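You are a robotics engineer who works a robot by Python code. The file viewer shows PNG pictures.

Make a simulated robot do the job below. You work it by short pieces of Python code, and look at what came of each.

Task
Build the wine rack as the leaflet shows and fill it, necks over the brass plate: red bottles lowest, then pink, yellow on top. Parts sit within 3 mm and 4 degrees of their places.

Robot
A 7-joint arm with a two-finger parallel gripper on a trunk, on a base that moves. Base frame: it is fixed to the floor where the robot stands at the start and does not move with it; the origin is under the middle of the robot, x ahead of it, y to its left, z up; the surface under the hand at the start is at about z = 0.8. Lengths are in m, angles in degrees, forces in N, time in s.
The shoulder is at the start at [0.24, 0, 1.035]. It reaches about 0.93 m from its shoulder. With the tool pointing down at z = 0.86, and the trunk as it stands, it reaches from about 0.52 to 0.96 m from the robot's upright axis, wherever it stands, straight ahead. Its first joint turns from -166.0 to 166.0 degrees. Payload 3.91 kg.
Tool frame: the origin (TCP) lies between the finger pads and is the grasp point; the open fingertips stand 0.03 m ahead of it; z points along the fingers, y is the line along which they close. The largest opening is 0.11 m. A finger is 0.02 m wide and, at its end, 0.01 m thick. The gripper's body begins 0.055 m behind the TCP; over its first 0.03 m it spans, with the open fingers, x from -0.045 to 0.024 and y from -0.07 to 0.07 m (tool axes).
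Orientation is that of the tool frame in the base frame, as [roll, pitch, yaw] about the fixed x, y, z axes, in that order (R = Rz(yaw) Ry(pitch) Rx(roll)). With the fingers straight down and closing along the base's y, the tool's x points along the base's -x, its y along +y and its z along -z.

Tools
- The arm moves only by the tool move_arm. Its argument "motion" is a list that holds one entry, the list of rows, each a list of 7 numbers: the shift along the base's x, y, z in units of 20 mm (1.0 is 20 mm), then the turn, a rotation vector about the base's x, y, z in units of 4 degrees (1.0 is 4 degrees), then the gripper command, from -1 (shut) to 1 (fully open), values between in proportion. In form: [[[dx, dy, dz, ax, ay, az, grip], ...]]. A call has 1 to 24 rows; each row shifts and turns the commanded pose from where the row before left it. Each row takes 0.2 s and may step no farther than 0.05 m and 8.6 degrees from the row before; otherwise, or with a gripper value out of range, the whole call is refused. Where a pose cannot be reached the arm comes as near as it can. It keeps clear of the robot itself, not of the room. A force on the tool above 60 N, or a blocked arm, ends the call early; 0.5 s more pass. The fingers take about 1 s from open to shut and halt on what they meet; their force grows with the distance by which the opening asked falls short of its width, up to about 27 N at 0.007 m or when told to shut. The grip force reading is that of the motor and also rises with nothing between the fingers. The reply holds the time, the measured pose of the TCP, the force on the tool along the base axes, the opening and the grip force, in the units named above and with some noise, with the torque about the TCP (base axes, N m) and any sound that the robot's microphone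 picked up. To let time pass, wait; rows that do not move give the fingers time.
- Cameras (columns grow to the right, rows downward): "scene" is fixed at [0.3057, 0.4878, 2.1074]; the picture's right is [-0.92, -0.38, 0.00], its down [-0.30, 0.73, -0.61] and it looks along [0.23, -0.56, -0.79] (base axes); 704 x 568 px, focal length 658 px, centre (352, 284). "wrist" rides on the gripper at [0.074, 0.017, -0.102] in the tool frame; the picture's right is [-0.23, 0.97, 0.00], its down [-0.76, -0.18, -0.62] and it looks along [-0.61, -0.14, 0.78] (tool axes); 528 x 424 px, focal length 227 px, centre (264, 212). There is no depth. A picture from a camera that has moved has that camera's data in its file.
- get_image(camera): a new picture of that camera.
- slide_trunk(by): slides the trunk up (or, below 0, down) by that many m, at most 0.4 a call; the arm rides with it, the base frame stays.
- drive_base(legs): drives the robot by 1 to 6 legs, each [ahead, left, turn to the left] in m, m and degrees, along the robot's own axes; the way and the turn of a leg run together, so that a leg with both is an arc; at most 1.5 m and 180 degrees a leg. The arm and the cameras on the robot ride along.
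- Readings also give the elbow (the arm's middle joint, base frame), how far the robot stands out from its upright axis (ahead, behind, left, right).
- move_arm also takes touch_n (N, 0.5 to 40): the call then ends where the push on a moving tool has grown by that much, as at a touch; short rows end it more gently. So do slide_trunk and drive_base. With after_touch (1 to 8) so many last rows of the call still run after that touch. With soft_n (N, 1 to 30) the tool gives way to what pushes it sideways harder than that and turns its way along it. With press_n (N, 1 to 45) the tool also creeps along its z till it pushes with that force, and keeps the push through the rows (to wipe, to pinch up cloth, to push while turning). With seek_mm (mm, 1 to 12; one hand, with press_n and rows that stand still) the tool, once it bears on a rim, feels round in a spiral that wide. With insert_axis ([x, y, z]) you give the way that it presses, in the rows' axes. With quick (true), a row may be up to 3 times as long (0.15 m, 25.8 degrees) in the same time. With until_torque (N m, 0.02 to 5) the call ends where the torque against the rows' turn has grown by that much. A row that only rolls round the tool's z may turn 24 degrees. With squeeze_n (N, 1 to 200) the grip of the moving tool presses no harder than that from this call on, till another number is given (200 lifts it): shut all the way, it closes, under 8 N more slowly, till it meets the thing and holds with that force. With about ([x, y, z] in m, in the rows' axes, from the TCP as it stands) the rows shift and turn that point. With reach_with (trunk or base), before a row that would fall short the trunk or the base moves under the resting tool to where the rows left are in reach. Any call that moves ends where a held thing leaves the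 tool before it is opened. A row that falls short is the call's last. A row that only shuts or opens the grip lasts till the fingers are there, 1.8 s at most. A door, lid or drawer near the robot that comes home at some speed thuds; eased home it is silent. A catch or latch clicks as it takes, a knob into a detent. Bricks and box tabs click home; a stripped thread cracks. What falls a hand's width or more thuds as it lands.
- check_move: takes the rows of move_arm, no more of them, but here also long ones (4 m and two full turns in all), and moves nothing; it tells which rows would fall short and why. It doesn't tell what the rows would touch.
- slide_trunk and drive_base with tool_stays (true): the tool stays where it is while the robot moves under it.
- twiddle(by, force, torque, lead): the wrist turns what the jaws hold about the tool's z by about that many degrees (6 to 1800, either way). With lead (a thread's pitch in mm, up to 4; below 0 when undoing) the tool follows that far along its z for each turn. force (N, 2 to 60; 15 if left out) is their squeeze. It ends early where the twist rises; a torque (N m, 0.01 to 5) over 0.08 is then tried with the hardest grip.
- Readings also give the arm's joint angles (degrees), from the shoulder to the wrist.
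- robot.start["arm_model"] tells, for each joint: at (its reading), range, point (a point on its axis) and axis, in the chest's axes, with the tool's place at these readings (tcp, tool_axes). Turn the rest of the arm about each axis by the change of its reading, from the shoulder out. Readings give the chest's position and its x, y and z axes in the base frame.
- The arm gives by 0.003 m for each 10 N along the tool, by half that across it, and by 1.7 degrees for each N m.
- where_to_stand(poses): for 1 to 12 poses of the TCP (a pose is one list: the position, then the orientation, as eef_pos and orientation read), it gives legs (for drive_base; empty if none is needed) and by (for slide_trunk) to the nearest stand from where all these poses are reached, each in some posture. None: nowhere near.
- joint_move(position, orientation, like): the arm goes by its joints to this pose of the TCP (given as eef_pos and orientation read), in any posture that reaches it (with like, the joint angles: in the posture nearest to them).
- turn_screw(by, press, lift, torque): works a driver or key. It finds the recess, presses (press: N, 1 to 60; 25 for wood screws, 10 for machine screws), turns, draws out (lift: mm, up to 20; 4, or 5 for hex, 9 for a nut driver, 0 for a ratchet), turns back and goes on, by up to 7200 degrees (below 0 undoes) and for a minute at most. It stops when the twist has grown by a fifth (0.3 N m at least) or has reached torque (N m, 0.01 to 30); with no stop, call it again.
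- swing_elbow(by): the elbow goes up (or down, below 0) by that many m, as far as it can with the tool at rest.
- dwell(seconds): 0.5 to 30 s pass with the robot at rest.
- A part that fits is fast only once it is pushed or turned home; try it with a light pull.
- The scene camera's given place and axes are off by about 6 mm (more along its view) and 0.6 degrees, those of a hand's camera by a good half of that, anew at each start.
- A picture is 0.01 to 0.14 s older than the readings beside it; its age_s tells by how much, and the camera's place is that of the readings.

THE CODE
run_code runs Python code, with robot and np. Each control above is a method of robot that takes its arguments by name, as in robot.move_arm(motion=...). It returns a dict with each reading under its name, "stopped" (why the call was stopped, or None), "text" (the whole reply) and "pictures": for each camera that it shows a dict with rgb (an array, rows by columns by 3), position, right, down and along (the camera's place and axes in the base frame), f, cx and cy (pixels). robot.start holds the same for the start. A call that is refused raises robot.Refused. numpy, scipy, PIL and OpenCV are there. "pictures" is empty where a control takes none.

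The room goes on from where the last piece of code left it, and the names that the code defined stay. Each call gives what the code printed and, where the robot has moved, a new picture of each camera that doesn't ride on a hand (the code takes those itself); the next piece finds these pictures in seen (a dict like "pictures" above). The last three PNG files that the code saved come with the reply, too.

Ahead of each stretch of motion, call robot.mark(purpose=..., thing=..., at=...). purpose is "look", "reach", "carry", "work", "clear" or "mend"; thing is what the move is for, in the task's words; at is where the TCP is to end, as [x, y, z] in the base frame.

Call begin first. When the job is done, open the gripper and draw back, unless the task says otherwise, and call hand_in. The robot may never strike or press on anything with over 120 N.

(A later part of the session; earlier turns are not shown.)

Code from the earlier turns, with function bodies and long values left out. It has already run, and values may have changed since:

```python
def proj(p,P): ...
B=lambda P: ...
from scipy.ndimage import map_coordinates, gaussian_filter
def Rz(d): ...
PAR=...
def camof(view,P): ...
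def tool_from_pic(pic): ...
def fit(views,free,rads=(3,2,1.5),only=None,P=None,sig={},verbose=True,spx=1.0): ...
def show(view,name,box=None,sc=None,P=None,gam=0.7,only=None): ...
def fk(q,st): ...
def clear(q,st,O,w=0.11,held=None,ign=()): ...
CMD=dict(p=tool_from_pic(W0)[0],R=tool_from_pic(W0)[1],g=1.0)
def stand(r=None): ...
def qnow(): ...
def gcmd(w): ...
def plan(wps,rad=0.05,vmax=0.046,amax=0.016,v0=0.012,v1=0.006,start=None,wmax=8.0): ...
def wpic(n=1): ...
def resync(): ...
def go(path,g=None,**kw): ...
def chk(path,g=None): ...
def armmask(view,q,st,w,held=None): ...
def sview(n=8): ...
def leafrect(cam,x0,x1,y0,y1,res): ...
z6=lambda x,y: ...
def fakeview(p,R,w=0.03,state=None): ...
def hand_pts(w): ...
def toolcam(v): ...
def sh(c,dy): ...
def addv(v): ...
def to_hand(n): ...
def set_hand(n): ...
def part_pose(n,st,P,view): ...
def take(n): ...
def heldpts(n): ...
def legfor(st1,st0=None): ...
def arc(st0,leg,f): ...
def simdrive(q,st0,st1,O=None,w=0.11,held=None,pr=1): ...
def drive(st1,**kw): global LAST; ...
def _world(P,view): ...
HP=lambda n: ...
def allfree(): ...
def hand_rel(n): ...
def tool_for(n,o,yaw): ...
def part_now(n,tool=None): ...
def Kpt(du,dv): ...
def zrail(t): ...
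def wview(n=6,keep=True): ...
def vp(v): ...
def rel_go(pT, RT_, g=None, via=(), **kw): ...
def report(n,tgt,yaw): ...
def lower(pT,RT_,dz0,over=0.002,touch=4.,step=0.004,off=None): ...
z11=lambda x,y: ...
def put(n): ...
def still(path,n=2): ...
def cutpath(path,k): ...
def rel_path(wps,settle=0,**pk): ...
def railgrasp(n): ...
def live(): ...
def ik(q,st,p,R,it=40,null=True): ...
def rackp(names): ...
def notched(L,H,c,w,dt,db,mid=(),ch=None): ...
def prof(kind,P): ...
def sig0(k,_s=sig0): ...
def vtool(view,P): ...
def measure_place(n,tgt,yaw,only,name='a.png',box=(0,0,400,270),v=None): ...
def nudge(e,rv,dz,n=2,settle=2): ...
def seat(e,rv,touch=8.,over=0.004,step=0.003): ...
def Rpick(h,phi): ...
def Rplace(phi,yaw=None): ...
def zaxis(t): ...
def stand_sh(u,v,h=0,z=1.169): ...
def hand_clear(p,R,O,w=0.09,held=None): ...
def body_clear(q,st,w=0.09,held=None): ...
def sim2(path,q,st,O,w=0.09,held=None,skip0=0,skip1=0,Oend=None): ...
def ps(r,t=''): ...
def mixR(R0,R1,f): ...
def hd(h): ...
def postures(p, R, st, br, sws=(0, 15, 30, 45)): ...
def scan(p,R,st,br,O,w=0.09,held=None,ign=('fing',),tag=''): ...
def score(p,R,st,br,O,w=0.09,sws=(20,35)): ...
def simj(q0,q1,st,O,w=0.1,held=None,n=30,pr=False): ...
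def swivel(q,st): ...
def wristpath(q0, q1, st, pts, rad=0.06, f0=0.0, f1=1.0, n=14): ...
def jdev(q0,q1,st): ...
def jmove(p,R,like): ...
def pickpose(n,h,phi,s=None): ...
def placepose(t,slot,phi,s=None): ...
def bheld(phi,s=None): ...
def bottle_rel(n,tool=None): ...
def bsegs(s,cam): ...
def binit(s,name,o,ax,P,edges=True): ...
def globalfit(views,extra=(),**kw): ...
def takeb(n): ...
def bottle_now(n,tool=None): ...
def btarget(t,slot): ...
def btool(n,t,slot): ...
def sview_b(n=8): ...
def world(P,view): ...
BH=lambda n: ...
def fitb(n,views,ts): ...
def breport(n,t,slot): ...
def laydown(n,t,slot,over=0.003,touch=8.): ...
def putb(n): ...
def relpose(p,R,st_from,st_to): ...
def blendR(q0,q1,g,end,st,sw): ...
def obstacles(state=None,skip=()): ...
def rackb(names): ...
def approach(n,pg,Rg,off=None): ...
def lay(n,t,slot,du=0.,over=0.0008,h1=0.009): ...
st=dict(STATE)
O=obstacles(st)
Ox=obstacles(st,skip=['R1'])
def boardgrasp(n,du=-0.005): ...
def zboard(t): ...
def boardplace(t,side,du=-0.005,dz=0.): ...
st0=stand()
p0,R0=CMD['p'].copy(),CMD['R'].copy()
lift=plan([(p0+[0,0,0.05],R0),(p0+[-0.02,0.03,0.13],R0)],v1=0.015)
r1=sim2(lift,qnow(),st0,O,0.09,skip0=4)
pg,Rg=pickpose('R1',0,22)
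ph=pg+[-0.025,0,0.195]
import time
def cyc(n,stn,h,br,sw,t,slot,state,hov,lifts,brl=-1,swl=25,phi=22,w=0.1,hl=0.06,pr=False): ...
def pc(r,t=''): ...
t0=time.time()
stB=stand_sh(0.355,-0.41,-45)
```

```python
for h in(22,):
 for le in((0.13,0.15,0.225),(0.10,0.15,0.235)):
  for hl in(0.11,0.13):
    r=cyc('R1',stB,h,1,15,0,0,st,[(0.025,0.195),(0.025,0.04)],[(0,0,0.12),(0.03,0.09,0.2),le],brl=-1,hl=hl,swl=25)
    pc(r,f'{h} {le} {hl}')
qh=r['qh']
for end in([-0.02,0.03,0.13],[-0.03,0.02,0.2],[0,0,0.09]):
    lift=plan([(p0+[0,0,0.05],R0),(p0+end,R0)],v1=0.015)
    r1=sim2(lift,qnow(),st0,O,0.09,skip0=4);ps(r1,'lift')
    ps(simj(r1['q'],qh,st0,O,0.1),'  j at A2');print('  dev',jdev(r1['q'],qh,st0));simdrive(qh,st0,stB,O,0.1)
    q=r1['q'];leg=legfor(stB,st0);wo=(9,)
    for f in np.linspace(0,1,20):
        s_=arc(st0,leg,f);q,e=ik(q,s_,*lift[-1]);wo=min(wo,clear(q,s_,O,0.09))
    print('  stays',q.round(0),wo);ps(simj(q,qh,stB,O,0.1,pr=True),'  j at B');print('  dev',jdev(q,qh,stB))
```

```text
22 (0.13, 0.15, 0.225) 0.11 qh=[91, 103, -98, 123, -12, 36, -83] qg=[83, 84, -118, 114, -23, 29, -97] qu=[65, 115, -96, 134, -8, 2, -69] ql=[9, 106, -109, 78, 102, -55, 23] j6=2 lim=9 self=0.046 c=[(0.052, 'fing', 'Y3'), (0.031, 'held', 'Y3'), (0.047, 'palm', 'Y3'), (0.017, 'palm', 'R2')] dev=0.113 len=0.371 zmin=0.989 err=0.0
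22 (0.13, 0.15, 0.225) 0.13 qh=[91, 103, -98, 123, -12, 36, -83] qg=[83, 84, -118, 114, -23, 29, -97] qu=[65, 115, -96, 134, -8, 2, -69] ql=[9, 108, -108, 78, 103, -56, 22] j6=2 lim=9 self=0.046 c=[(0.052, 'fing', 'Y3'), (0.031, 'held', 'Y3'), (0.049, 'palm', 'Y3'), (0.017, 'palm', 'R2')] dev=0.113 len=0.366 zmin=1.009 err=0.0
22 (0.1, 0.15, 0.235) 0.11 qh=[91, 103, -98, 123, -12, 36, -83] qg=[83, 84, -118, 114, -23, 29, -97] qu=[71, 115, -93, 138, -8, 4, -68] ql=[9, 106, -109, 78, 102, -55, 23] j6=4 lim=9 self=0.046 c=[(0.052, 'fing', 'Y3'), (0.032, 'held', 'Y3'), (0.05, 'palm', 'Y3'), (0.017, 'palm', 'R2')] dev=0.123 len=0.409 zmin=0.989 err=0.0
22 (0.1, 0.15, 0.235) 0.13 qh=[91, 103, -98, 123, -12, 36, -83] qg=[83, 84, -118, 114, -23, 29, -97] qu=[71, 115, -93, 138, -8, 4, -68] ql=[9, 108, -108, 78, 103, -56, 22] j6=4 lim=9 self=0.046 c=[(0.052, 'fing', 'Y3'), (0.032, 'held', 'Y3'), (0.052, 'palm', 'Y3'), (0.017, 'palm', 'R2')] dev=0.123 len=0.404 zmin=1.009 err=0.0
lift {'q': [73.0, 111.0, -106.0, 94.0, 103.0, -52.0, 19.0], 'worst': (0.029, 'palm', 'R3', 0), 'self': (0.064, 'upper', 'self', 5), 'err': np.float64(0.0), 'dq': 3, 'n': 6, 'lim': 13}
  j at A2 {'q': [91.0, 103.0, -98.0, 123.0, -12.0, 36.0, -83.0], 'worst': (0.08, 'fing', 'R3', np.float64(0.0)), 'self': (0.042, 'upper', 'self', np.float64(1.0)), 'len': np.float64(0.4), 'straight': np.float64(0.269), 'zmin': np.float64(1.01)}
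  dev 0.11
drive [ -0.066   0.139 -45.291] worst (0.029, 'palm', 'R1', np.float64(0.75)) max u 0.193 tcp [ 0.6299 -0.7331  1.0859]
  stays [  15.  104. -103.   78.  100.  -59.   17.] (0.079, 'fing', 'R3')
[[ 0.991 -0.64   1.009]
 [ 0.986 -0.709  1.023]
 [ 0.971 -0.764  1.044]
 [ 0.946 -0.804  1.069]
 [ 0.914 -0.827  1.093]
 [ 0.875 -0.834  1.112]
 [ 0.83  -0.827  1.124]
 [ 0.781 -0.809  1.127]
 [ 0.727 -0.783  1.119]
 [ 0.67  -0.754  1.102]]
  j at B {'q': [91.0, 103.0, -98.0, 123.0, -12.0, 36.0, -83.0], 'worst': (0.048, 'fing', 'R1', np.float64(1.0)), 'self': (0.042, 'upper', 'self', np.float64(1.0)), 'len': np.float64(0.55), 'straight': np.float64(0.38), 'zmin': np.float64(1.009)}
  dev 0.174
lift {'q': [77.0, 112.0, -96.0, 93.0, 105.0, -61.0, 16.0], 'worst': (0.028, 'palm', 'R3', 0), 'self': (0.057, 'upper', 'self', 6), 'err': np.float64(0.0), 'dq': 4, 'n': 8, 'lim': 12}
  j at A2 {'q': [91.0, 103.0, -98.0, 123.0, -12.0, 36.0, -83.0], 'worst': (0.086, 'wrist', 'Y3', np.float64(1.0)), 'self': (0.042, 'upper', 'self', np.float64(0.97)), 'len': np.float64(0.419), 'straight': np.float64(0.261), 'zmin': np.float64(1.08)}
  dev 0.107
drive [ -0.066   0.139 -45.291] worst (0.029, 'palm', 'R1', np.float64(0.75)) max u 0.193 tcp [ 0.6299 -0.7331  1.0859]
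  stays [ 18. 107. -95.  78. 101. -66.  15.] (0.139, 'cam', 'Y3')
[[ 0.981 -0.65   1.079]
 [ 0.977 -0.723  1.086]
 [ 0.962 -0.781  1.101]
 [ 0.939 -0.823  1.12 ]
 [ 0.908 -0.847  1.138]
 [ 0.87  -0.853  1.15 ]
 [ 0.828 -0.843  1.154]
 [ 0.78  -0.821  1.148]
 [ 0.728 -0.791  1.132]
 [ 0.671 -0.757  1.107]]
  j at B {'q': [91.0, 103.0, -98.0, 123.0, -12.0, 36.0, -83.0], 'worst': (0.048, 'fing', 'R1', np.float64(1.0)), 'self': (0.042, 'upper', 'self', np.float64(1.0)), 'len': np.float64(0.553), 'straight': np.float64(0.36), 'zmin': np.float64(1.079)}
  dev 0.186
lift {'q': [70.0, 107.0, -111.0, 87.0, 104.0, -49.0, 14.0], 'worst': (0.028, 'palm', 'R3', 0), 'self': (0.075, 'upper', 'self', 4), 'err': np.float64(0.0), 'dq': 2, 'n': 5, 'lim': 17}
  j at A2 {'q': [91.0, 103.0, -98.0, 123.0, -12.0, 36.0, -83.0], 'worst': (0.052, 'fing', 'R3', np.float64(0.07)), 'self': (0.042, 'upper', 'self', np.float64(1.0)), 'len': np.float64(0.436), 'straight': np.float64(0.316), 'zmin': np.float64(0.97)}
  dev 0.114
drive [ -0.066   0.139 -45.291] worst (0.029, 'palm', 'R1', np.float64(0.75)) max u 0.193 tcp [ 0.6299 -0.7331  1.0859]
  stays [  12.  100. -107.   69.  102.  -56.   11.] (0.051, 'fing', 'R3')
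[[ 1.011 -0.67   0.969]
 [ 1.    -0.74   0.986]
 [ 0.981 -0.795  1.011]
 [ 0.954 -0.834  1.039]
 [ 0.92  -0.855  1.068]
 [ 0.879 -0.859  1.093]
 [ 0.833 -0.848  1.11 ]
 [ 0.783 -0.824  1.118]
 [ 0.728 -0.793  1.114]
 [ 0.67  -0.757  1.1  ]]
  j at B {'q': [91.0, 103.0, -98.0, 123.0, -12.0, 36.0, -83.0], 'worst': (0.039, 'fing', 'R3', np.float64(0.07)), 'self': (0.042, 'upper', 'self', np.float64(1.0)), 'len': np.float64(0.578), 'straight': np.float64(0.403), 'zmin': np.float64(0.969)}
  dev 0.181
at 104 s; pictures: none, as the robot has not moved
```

```python
p1=CMD['p']+[0.0006,0,-0.0022];R0=CMD['R'].copy()
r=go([(p1,R0)]*2);breport('R3',0,-1);putb('R3')
end=p1+[-0.02,0.02,0.125]
robot.mark(purpose='clear',thing='red bottle',at=B(end).tolist())
lift=plan([(p1+[0,0,0.05],R0),(end,R0)],v1=0.012)
r=go([(p1,R0)]+lift,[gcmd(0.075)]+[gcmd(0.1)]*len(lift))
v=wview(6);show(v,'a.png',gam=0.7)
```

```text
t 104.8 stop None p [ 1.0089 -0.6701  0.8794] err mm [-2.3  0.2  2. ] deg [0.14 0.3  0.3 ] F [-0.9 -2.6 -2.3] M [0.01 0.15 0.13] w 0.0578 gf 27.3 
   q [67.1, 99.7, -116.9, 83.6, 97.9, -43.0, 14.8] elbow [ 0.602 -0.705  1.213] stand [ 0.1926 -0.3898  0.2859  1.1698] {"joints allow a turn about the tool's z of": [170.0, -180.0]}
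R3 off mm [-1.5  0.8 -0.3] yaw 0.35 neck up -0.2
t 108.1 stop None p [ 0.9899 -0.6502  1.0011] err mm [-1.3  0.1 -1.3] deg [-0.04  0.07  0.24] F [ 0.5 -0.2 -0.4] M [ 0.   -0.01 -0.02] w 0.0995 gf 0.1 
   q [73.3, 109.4, -106.0, 93.0, 102.4, -52.0, 17.5] elbow [ 0.568 -0.706  1.28 ] stand [ 0.1916 -0.3889  0.2913  1.1683] {"joints allow a turn about the tool's z of": [160.0, -190.0]}
at 108 s; pictures: scene, a.png
```

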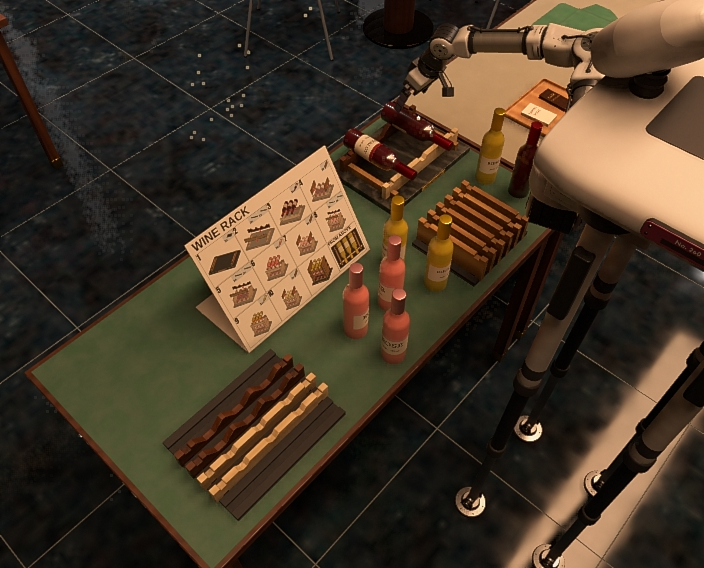

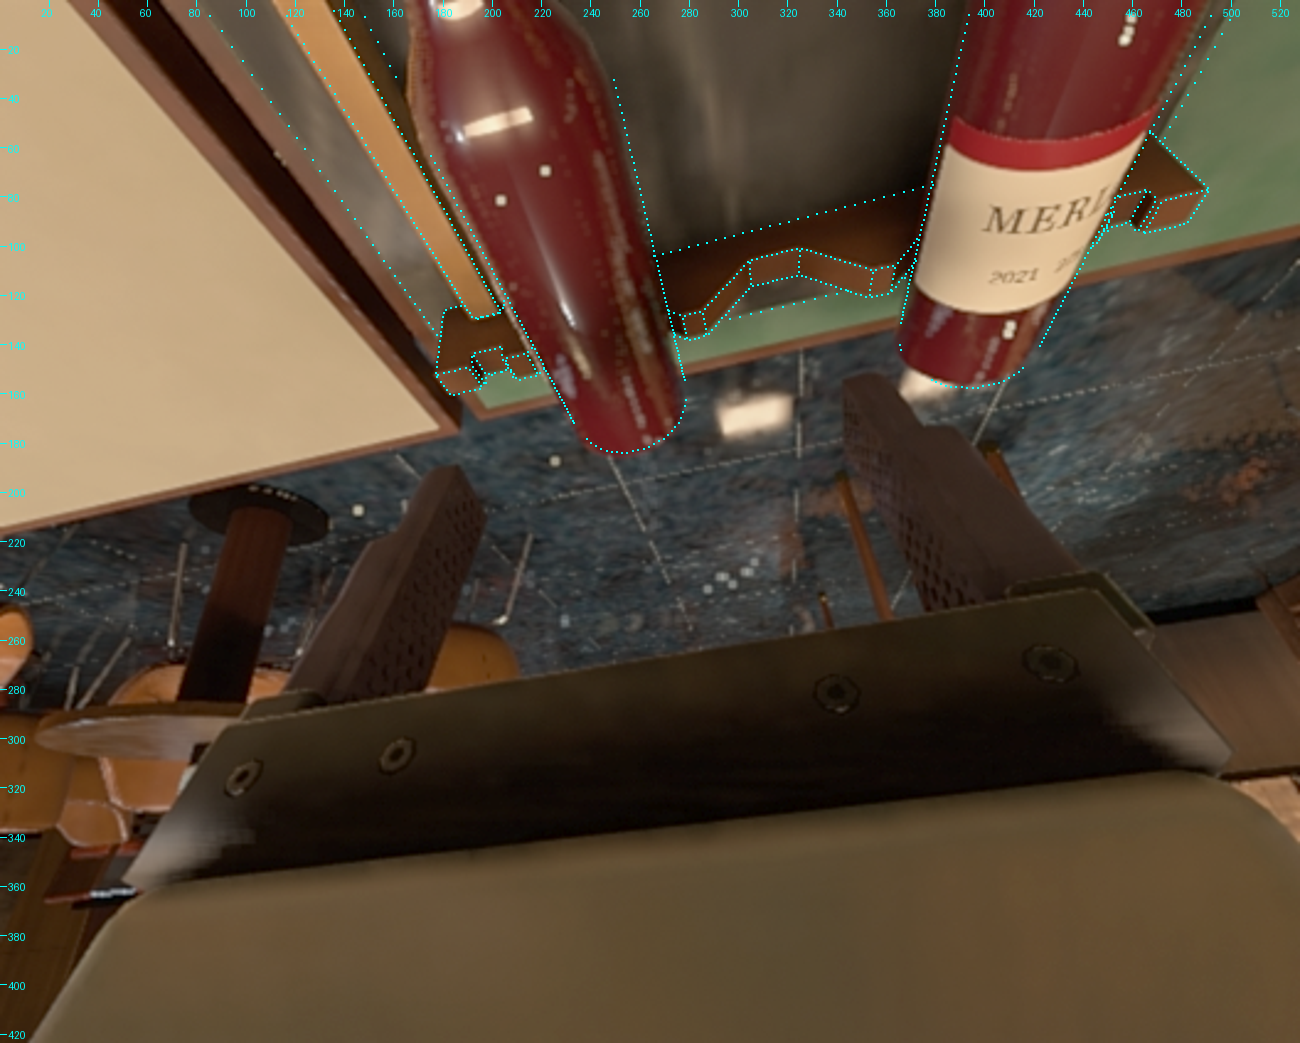

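```python
s=sview_b(8)
fit([v,s],rackb(['R2','R3'])+vp(v),only=['R2','R3','D0','L0','sill','plate'],rads=(2,1.5,1),verbose=False)
def bstat(lst):
    for n,t,sl in lst:
        k='k'+n;print(n,((np.array([PAR[k+'_u'],PAR[k+'_v'],PAR[k+'_z']])-btarget(t,sl))*1e3).round(1),round(PAR[k+'_a'],2),round(PAR[k+'_t'],2))
bstat([('R2',0,1),('R3',0,-1)]);print([round(PAR[k],4) for k in vp(v)])
show(s,'b.png',(325,85,485,220),gam=0.7)
```

```text
R2 [1.  0.  0.5] 0.02 -0.19
R3 [ 2.5 -0.5 -0.7] 0.39 -0.09
[0.0005, 0.0008, 0.0001, 0.0561, -0.0286, 0.0004]
at 108 s; pictures: b.png
```

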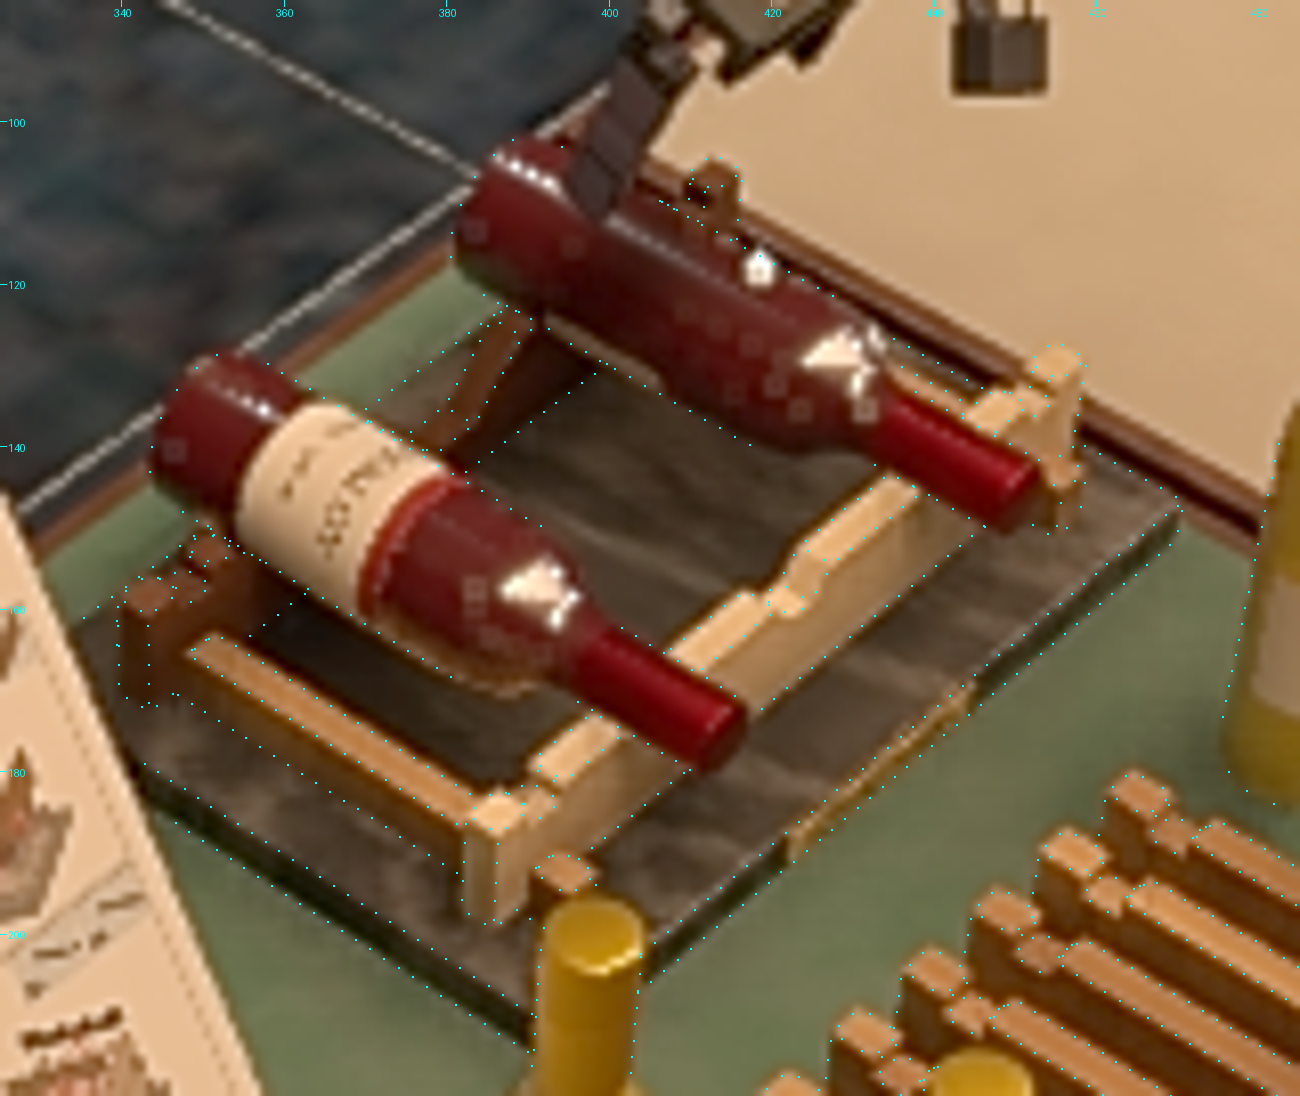

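```python
s=sview_b(24)
show(s,'a.png',(425,125,465,160),gam=0.7)
show(s,'b.png',(385,153,425,188),gam=0.7)
show(v,'c.png',(200,110,450,200),gam=0.6)
```

```text
at 108 s; pictures: a.png, b.png, c.png
```

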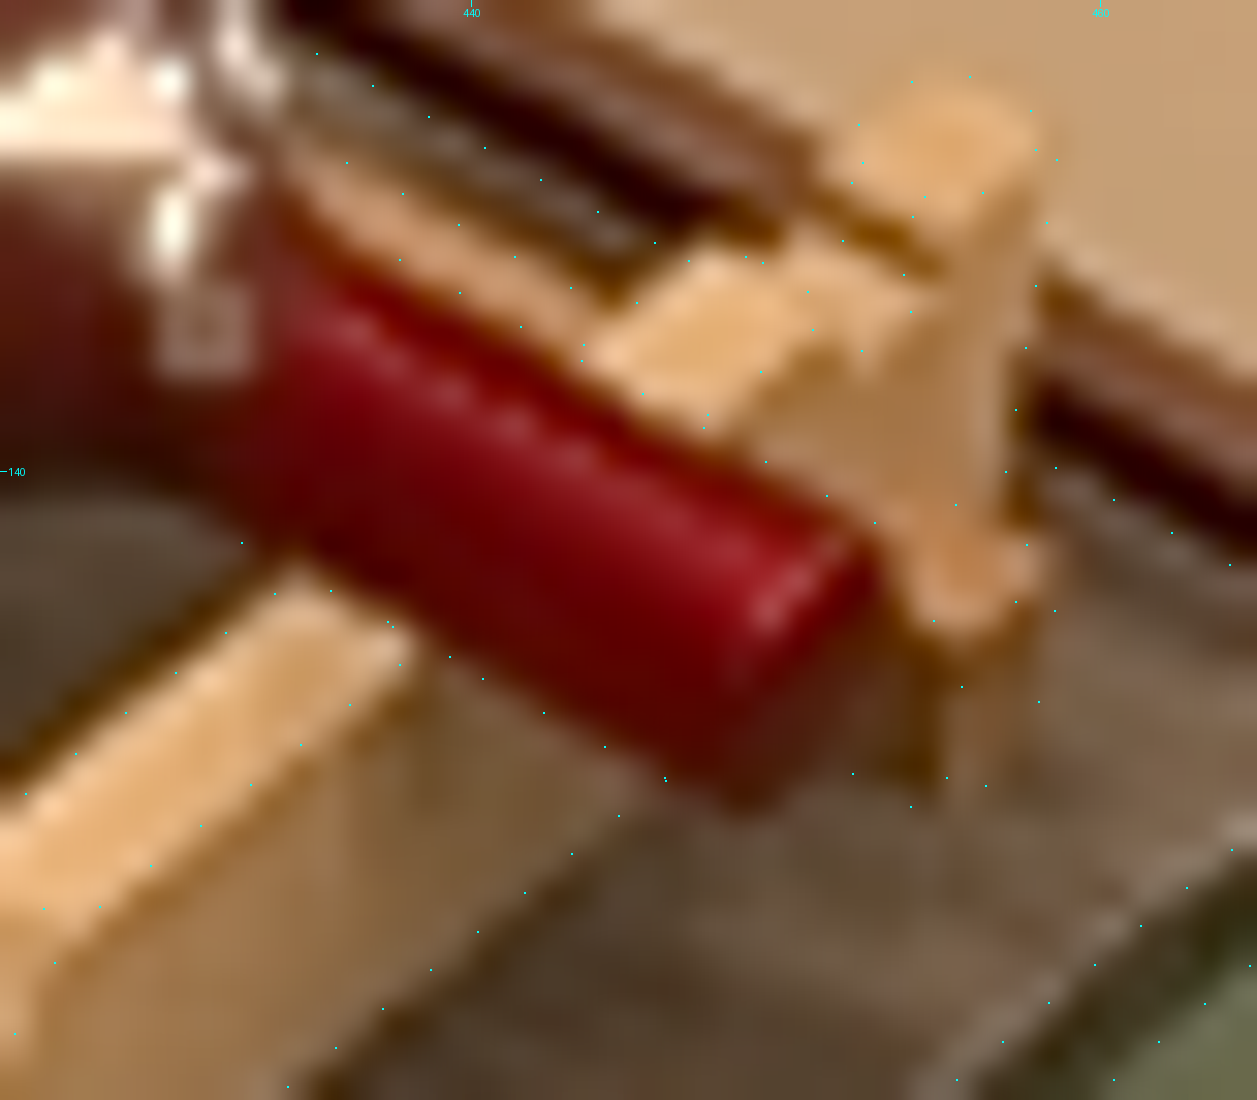

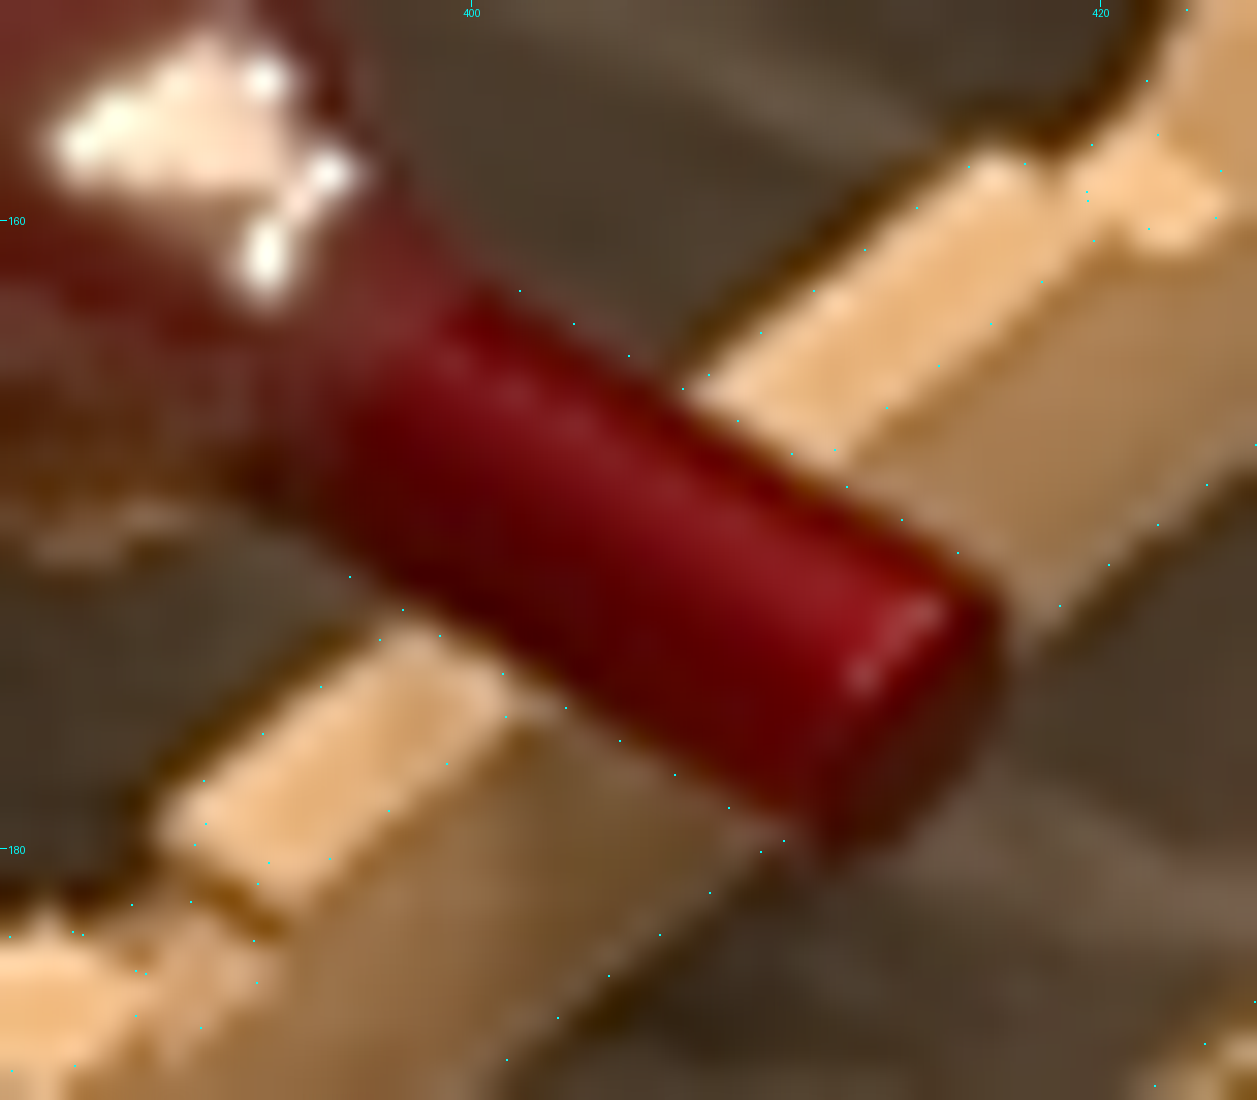

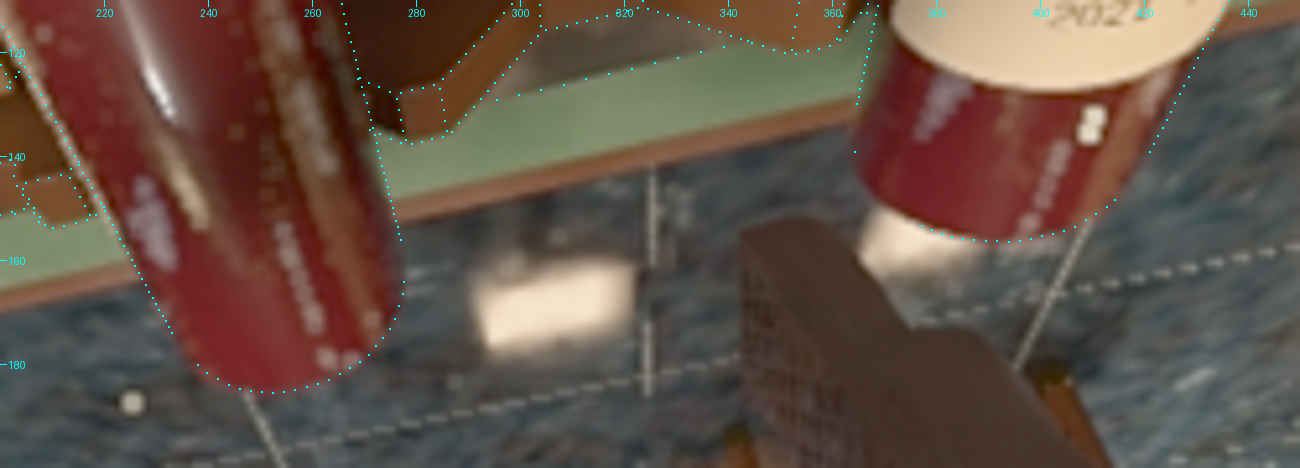

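```python
import matplotlib
```

```text
Traceback (most recent call last):
  File "code95", line 2, in <module>
    import matplotlib
ModuleNotFoundError: No module named 'matplotlib'
at 108 s; pictures: none, as the robot has not moved
```

```python
def axprof(view,t,slot,r,angs,us,dz=0.0003):
    cam=camof(view,PAR);c=btarget(t,slot)+[0,0,dz];ax=Rz(PAR['K_a'])@[1,0,0];d=cam['position']-c;d-=ax*(d@ax);e1=d/np.linalg.norm(d);e2=np.cross(ax,e1);out=0
    for a in np.radians(angs):
        X=c+ax*us[:,None]+r*(np.cos(a)*e1+np.sin(a)*e2);q=proj(cam,X)-0.5
        out=out+np.stack([map_coordinates(view['pic']['rgb'][...,k].astype(float),[q[:,1],q[:,0]],order=3) for k in range(3)],1)/len(angs)
    return out
def bends(view,t,slot):
    us=np.arange(-0.13,-0.104,0.0002);g=axprof(view,t,slot,0.0138,[-40,-30,-20,-10,0,10,20,30,40],us);G=np.linalg.norm(np.gradient(gaussian_filter(g,(4,0)),axis=0),axis=1);tip=us[G.argmax()]
    us2=np.arange(0.105,0.13,0.0002);g2=axprof(view,t,slot,0.028,[-50,-40,-30,-20,20,30,40,50],us2);ch=g2[:,0]-g2[:,1];G2=abs(np.gradient(gaussian_filter(ch,4)));bot=us2[G2.argmax()]
    return round(tip*1e3,1),round(bot*1e3,1),round((tip+bot)*500,1)
for k in range(2):
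    s=sview_b(16);print(bends(s,0,1),bends(s,0,-1))
us=np.arange(-0.126,-0.106,0.002)
for sl in(1,-1): print(axprof(s,0,sl,0.0138,[-30,-15,0,15,30],us)[:,0].round(0))
us=np.arange(0.108,0.128,0.002)
for sl in(1,-1): g=axprof(s,0,sl,0.028,[-30,-15,0,15,30],us);print((g[:,0]-g[:,1]).round(0))
for n,sl in(('R2',1),('R3',-1)):
    c=btarget(0,sl);PAR.update({f'k{n}_v':c[1],f'k{n}_z':c[2]+0.0003,f'k{n}_a':PAR['K_a'],f'k{n}_t':0})
fit([v],['kR2_u','kR3_u','kR2_v','kR3_v','kR2_a','kR3_a']+vp(v),only=['R2','R3','D0','L0','sill','plate'],rads=(2,1.5,1),verbose=False);bstat([('R2',0,1),('R3',0,-1)])
```

```text
(np.float64(-116.0), np.float64(118.6), np.float64(1.3)) (np.float64(-116.4), np.float64(118.8), np.float64(1.2))
(np.float64(-116.0), np.float64(118.6), np.float64(1.3)) (np.float64(-116.4), np.float64(118.8), np.float64(1.2))
[47. 38. 38. 43. 50. 70. 91. 88. 84. 84. 83.]
[54. 48. 48. 51. 59. 82. 96. 89. 87. 88. 86.]
[47. 47. 46. 42. 35. 26. 17.  9.  5.  3.  2.]
[35. 38. 39. 35. 27. 19. 12.  7.  4.  3.  3.]
R2 [1.6 0.2 0.3] 0.1 0
R3 [ 1.8 -0.2  0.3] -0.13 0
at 108 s; pictures: none, as the robot has not moved
```

```python
pg,Rg=pickpose('R1',22,22);d=np.array([np.cos(np.radians(22)),np.sin(np.radians(22)),0]);ph=pg-d*0.035+[0,0,0.185]
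robot.mark(purpose='reach',thing='red bottle',at=B(pg).tolist())
r=drive(stB,tool_stays=True)
O=obstacles();Ox=obstacles(skip=['R1'])
for sw,qh in postures(ph,Rg,stand(),1,(10,15,20)):
    ps(simj(qnow(),qh,stand(),O,0.1),f'{sw}');print('  dev',jdev(qnow(),qh,stand()))
```

```text
t 115.1 stop None p [ 0.9903 -0.6478  1.0001] err mm [0. 0. 0.] deg [0. 0. 0.] F [-0.7  0.3 -0.5] M [ 0.    0.02 -0.03] w 0.0995 gf 0.1 
   q [16.0, 102.4, -102.7, 77.4, 98.9, -58.7, 16.1] elbow [ 0.557 -0.7    1.24 ] stand [  0.1884  -0.2349 -45.2419   1.1711] {}
10 {'q': [93.0, 97.0, -97.0, 122.0, -20.0, 39.0, -78.0], 'worst': (0.04, 'fing', 'R1', np.float64(0.97)), 'self': (0.051, 'upper', 'self', np.float64(1.0)), 'len': np.float64(0.564), 'straight': np.float64(0.388), 'zmin': np.float64(1.002)}
  dev 0.178
15 {'q': [92.0, 102.0, -100.0, 122.0, -12.0, 38.0, -85.0], 'worst': (0.038, 'fing', 'R1', np.float64(0.97)), 'self': (0.043, 'upper', 'self', np.float64(1.0)), 'len': np.float64(0.561), 'straight': np.float64(0.388), 'zmin': np.float64(1.002)}
  dev 0.178
20 {'q': [91.0, 106.0, -102.0, 122.0, -4.0, 37.0, -92.0], 'worst': (0.037, 'fing', 'R1', np.float64(0.97)), 'self': (0.035, 'upper', 'self', np.float64(1.0)), 'len': np.float64(0.558), 'straight': np.float64(0.388), 'zmin': np.float64(1.002)}
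  dev 0.177
at 115 s; pictures: scene
```

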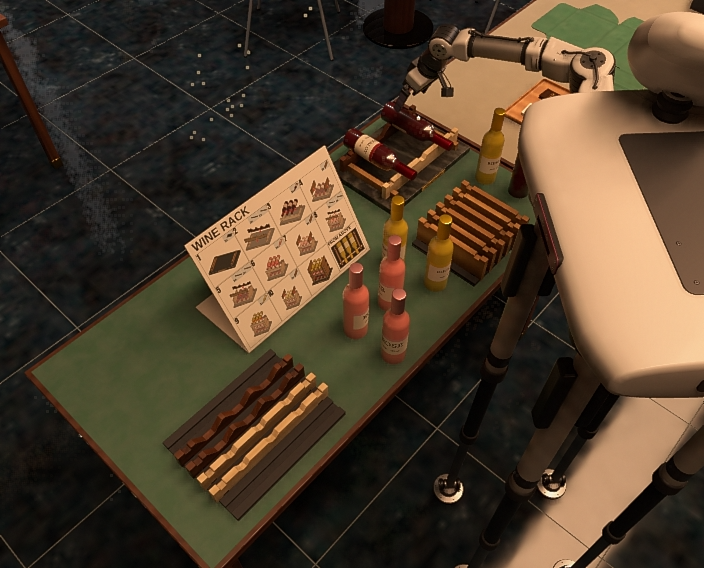

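```python
def jdev2(q0,q1,st):
    f=np.linspace(0,1,21);P=np.array([fk(q0+(q1-q0)*a,st)[0] for a in f]);return round(np.linalg.norm(P-P[0]-f[:,None]*(P[-1]-P[0]),axis=1).max(),3)
for h in(15,22):
  for ph_,up in((22,0.205),(35,0.205),(45,0.21)):
    pg,Rg=pickpose('R1',h,22);d=np.array([np.cos(np.radians(h)),np.sin(np.radians(h)),0]);ph=pg-d*0.035+[0,0,up];Rh=Rpick(h,ph_)
    for sw,qh in postures(ph,Rh,stand(),1,(12,)):
        ps(simj(qnow(),qh,stand(),O,0.1),f'{h} {ph_} {sw}');print('  dev',jdev(qnow(),qh,stand()),jdev2(qnow(),qh,stand()))
        dn=plan([(pg-d*0.035+[0,0,0.04],Rg),(pg,Rg)],start=(ph,Rh));ps(sim2(dn,qh,stand(),Ox,0.1),'   dn');print('   ',min(hand_clear(a,b,O,0.1) for a,b in dn[:-2]))
```

```text
15 22 12 {'q': [96.0, 101.0, -95.0, 127.0, -20.0, 31.0, -73.0], 'worst': (0.053, 'cam', 'Y3', np.float64(0.14)), 'self': (0.037, 'upper', 'self', np.float64(1.0)), 'len': np.float64(0.566), 'straight': np.float64(0.393), 'zmin': np.float64(1.002)}
  dev 0.178 0.178
   dn {'q': [87.0, 81.0, -117.0, 117.0, -32.0, 22.0, -88.0], 'worst': (0.059, 'fing', 'Y3', 7), 'self': (0.041, 'upper', 'self', 0), 'err': np.float64(0.0), 'dq': 5, 'n': 8, 'lim': 20}
    (0.021, 'fing', 'R1')
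15 35 12 {'q': [94.0, 104.0, -90.0, 127.0, -40.0, 37.0, -50.0], 'worst': (0.055, 'fing', 'R1', np.float64(1.0)), 'self': (0.033, 'upper', 'self', np.float64(1.0)), 'len': np.float64(0.595), 'straight': np.float64(0.393), 'zmin': np.float64(1.002)}
  dev 0.191 0.192
   dn {'q': [91.0, 73.0, -113.0, 117.0, -51.0, 28.0, -73.0], 'worst': (0.059, 'fing', 'Y3', 7), 'self': (0.038, 'upper', 'self', 0), 'err': np.float64(0.0), 'dq': 8, 'n': 8, 'lim': 20}
    (0.021, 'fing', 'R1')
15 45 12 {'q': [91.0, 106.0, -85.0, 126.0, -49.0, 45.0, -37.0], 'worst': (0.058, 'fing', 'R1', np.float64(1.0)), 'self': (0.033, 'upper', 'self', np.float64(1.0)), 'len': np.float64(0.622), 'straight': np.float64(0.394), 'zmin': np.float64(1.002)}
  dev 0.201 0.204
   dn {'q': [93.0, 68.0, -110.0, 117.0, -60.0, 33.0, -66.0], 'worst': (0.059, 'fing', 'Y3', 7), 'self': (0.038, 'upper', 'self', 0), 'err': np.float64(0.0), 'dq': 10, 'n': 8, 'lim': 20}
    (0.021, 'fing', 'R1')
22 22 12 {'q': [93.0, 101.0, -96.0, 122.0, -16.0, 40.0, -79.0], 'worst': (0.057, 'fing', 'R1', np.float64(1.0)), 'self': (0.044, 'upper', 'self', np.float64(1.0)), 'len': np.float64(0.572), 'straight': np.float64(0.392), 'zmin': np.float64(1.002)}
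  dev 0.181 0.182
   dn {'q': [84.0, 82.0, -116.0, 113.0, -28.0, 31.0, -93.0], 'worst': (0.052, 'fing', 'Y3', 7), 'self': (0.048, 'upper', 'self', 0), 'err': np.float64(0.0), 'dq': 5, 'n': 8, 'lim': 24}
    (0.021, 'fing', 'R1')
22 35 12 {'q': [91.0, 103.0, -91.0, 122.0, -33.0, 44.0, -60.0], 'worst': (0.055, 'fing', 'R1', np.float64(1.0)), 'self': (0.039, 'upper', 'self', np.float64(1.0)), 'len': np.float64(0.598), 'straight': np.float64(0.392), 'zmin': np.float64(1.002)}
  dev 0.193 0.195
   dn {'q': [88.0, 74.0, -112.0, 113.0, -44.0, 36.0, -81.0], 'worst': (0.052, 'fing', 'Y3', 7), 'self': (0.044, 'upper', 'self', 0), 'err': np.float64(0.0), 'dq': 7, 'n': 8, 'lim': 22}
    (0.021, 'fing', 'R1')
22 45 12 {'q': [89.0, 105.0, -87.0, 121.0, -43.0, 50.0, -48.0], 'worst': (0.058, 'fing', 'R1', np.float64(1.0)), 'self': (0.04, 'upper', 'self', np.float64(1.0)), 'len': np.float64(0.624), 'straight': np.float64(0.394), 'zmin': np.float64(1.002)}
  dev 0.203 0.206
   dn {'q': [90.0, 69.0, -109.0, 113.0, -52.0, 40.0, -75.0], 'worst': (0.052, 'fing', 'Y3', 7), 'self': (0.044, 'upper', 'self', 0), 'err': np.float64(0.0), 'dq': 9, 'n': 8, 'lim': 21}
    (0.021, 'fing', 'R1')
at 115 s; pictures: none, as the robot has not moved
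```

```python
h=18;pg,Rg=pickpose('R1',h,22);d=np.array([np.cos(np.radians(h)),np.sin(np.radians(h)),0]);ph=pg-d*0.035+[0,0,0.21]
qh=postures(ph,Rg,stand(),1,(14,))[0][1];ps(simj(qnow(),qh,stand(),O,0.1));print(jdev(qnow(),qh,stand()))
r=jmove(ph,Rg,qh)
v=wview(6);show(v,'a.png',gam=0.7)
```

```text
{'q': [95.0, 103.0, -96.0, 125.0, -14.0, 35.0, -79.0], 'worst': (0.056, 'cam', 'Y3', np.float64(0.14)), 'self': (0.034, 'upper', 'self', np.float64(1.0)), 'len': np.float64(0.569), 'straight': np.float64(0.394), 'zmin': np.float64(1.002)}
0.18
t 119.2 stop None p [ 0.6177 -0.7336  1.1051] err mm [-2.   0.8  4.1] deg [ 0.22 -0.14 -0.03] F [0.2 0.5 0. ] M [0.01 0.01 0.01] w 0.0995 gf 0.0 
   q [95.1, 101.8, -94.2, 124.9, -16.5, 34.9, -75.8] elbow [ 0.107 -0.66   1.243] stand [  0.1886  -0.2349 -45.2419   1.1711] {}
at 119 s; pictures: scene, a.png
```

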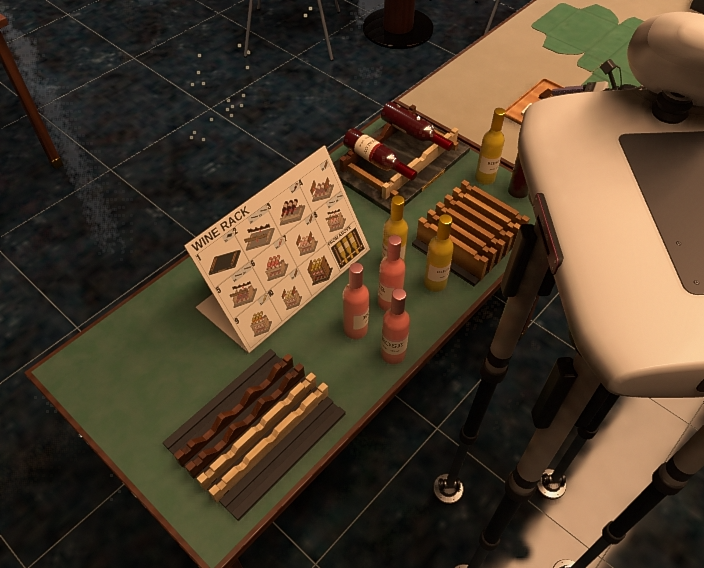

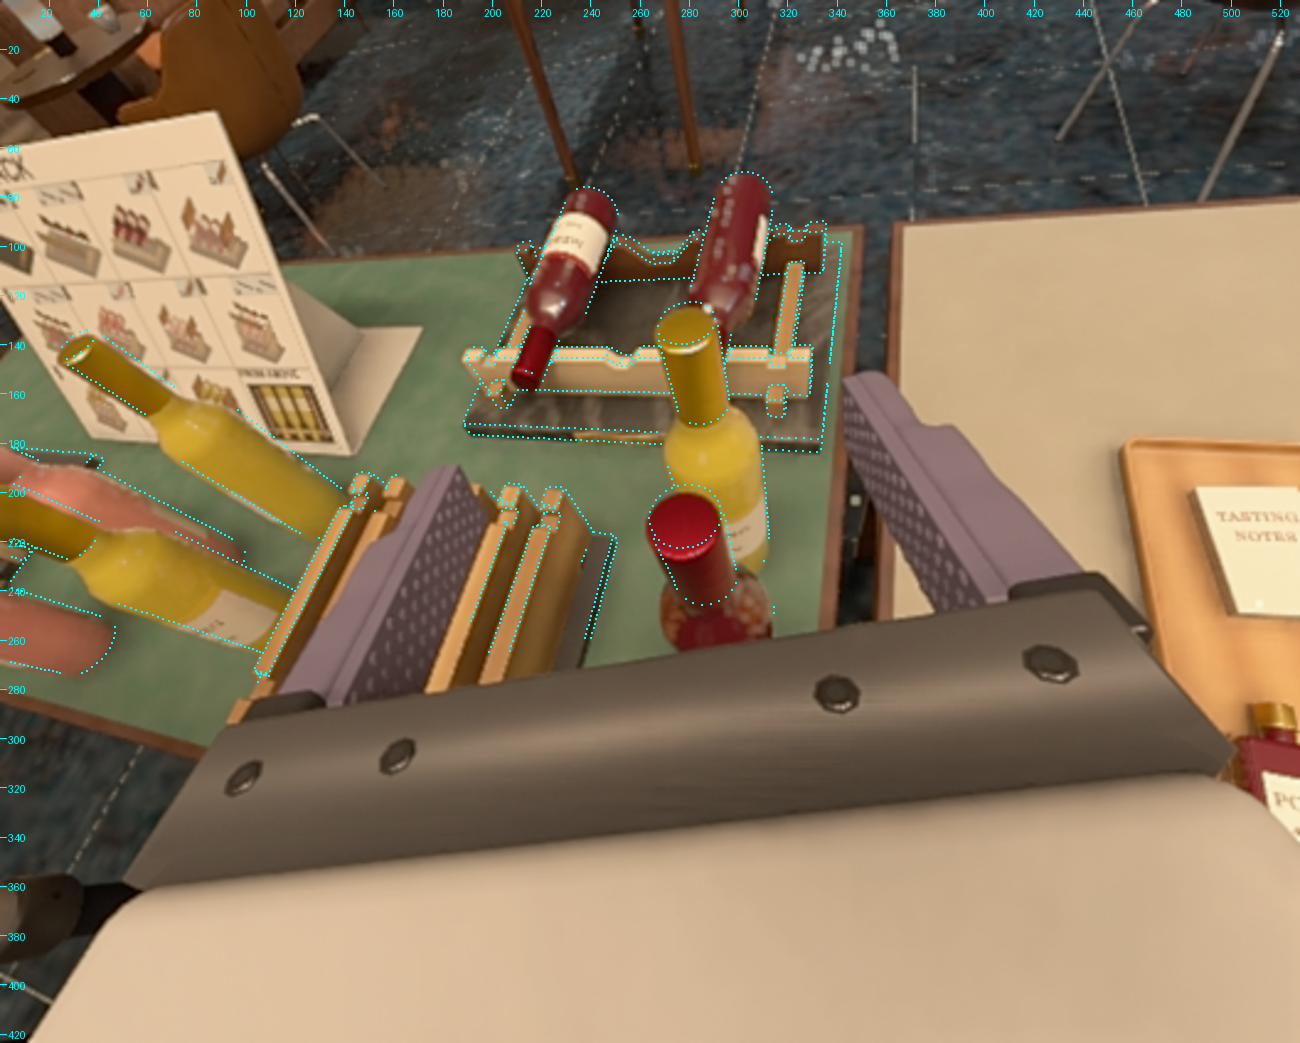

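```python
v2=wview(8);print(tool_from_pic(wpic()))
Q=dict(PAR);fit([v2],vp(v2),only=['plate','sill','D0','L0']+['S%d'%i for i in range(6)],P=Q,rads=(2,1.5,1),sig={k:(0.002 if i<3 else 0.15) for i,k in enumerate(vp(v2))});print([round(Q[k],4) for k in vp(v2)])
fit([v2],['R1_u','R1_v','Y3_u','Y3_v','bH','bc','bn'],only=['R1','Y3'],P=Q,rads=(2,1.5,1))
show(v2,'a.png',(220,110,340,270),P=Q,gam=0.7)
```

```text
(array([ 0.6177, -0.7336,  1.1051]), array([[ 0.3541,  0.3085,  0.8829],
       [ 0.112 , -0.9512,  0.2875],
       [ 0.9285, -0.0029, -0.3714]]))
n [609] med|e| [0.28]

[0.0023, -0.0001, 0.0012, -0.0251, -0.0291, -0.1186]
n [100] med|e| [0.22]
R1_u=0.6563±0.0015, R1_v=-0.7221±0.0008, Y3_u=0.7574±0.0030, Y3_v=-0.7039±0.0010, bH=0.2326±0.0028, bc=0.1777±0.0037, bn=0.0147±0.0003
at 119 s; pictures: a.png
```

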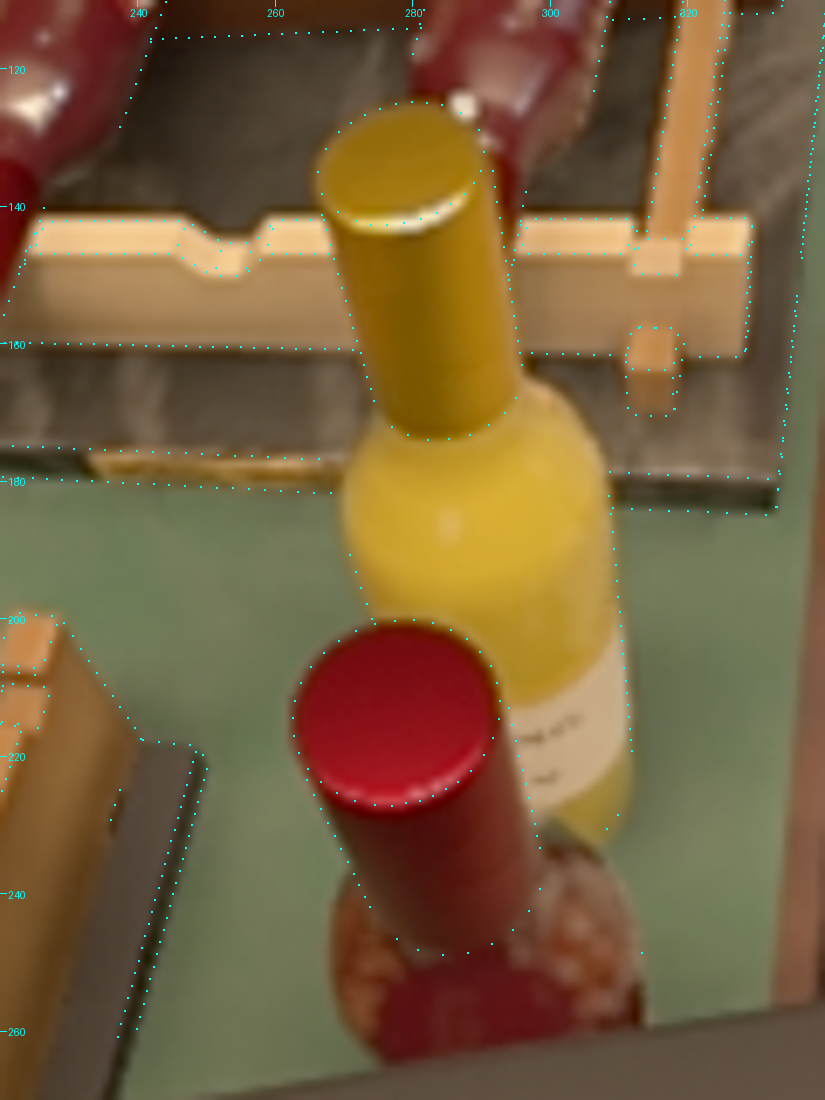

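```python
dn=still(plan([(pg-d*0.033+[0,0,0.045],Rg),(pg+[-0.0005,0,-0.001],Rg)],v1=0.004),1)
ps(sim2(dn,qnow(),stand(),Ox,0.1));print(min(hand_clear(a,b,O,0.1) for a,b in dn))
r=go(dn);print((bottle_rel('R1')*1e3).round(1))
v=wview(6);show(v,'a.png',gam=0.7)
```

```text
{'q': [86.0, 82.0, -117.0, 116.0, -30.0, 26.0, -91.0], 'worst': (0.056, 'fing', 'Y3', 8), 'self': (0.041, 'upper', 'self', 0), 'err': np.float64(0.0), 'dq': 5, 'n': 10, 'lim': 22}
(0.017, 'palm', 'R1')
t 121.9 stop None p [ 0.6538 -0.7215  0.8948] err mm [1.3 2.1 4.8] deg [ 0.    0.03 -0.15] F [-0.1  0.4 -0.1] M [ 0.02 -0.   -0.01] w 0.0995 gf 0.0 
   q [86.1, 82.0, -116.6, 116.6, -30.5, 25.5, -89.4] elbow [ 0.149 -0.694  1.107] stand [  0.1886  -0.2349 -45.2419   1.1711] {"joints allow a turn about the tool's z of": [330.0, -110.0]}
[-4.1  1.7  4.1]
at 122 s; pictures: scene, a.png
```

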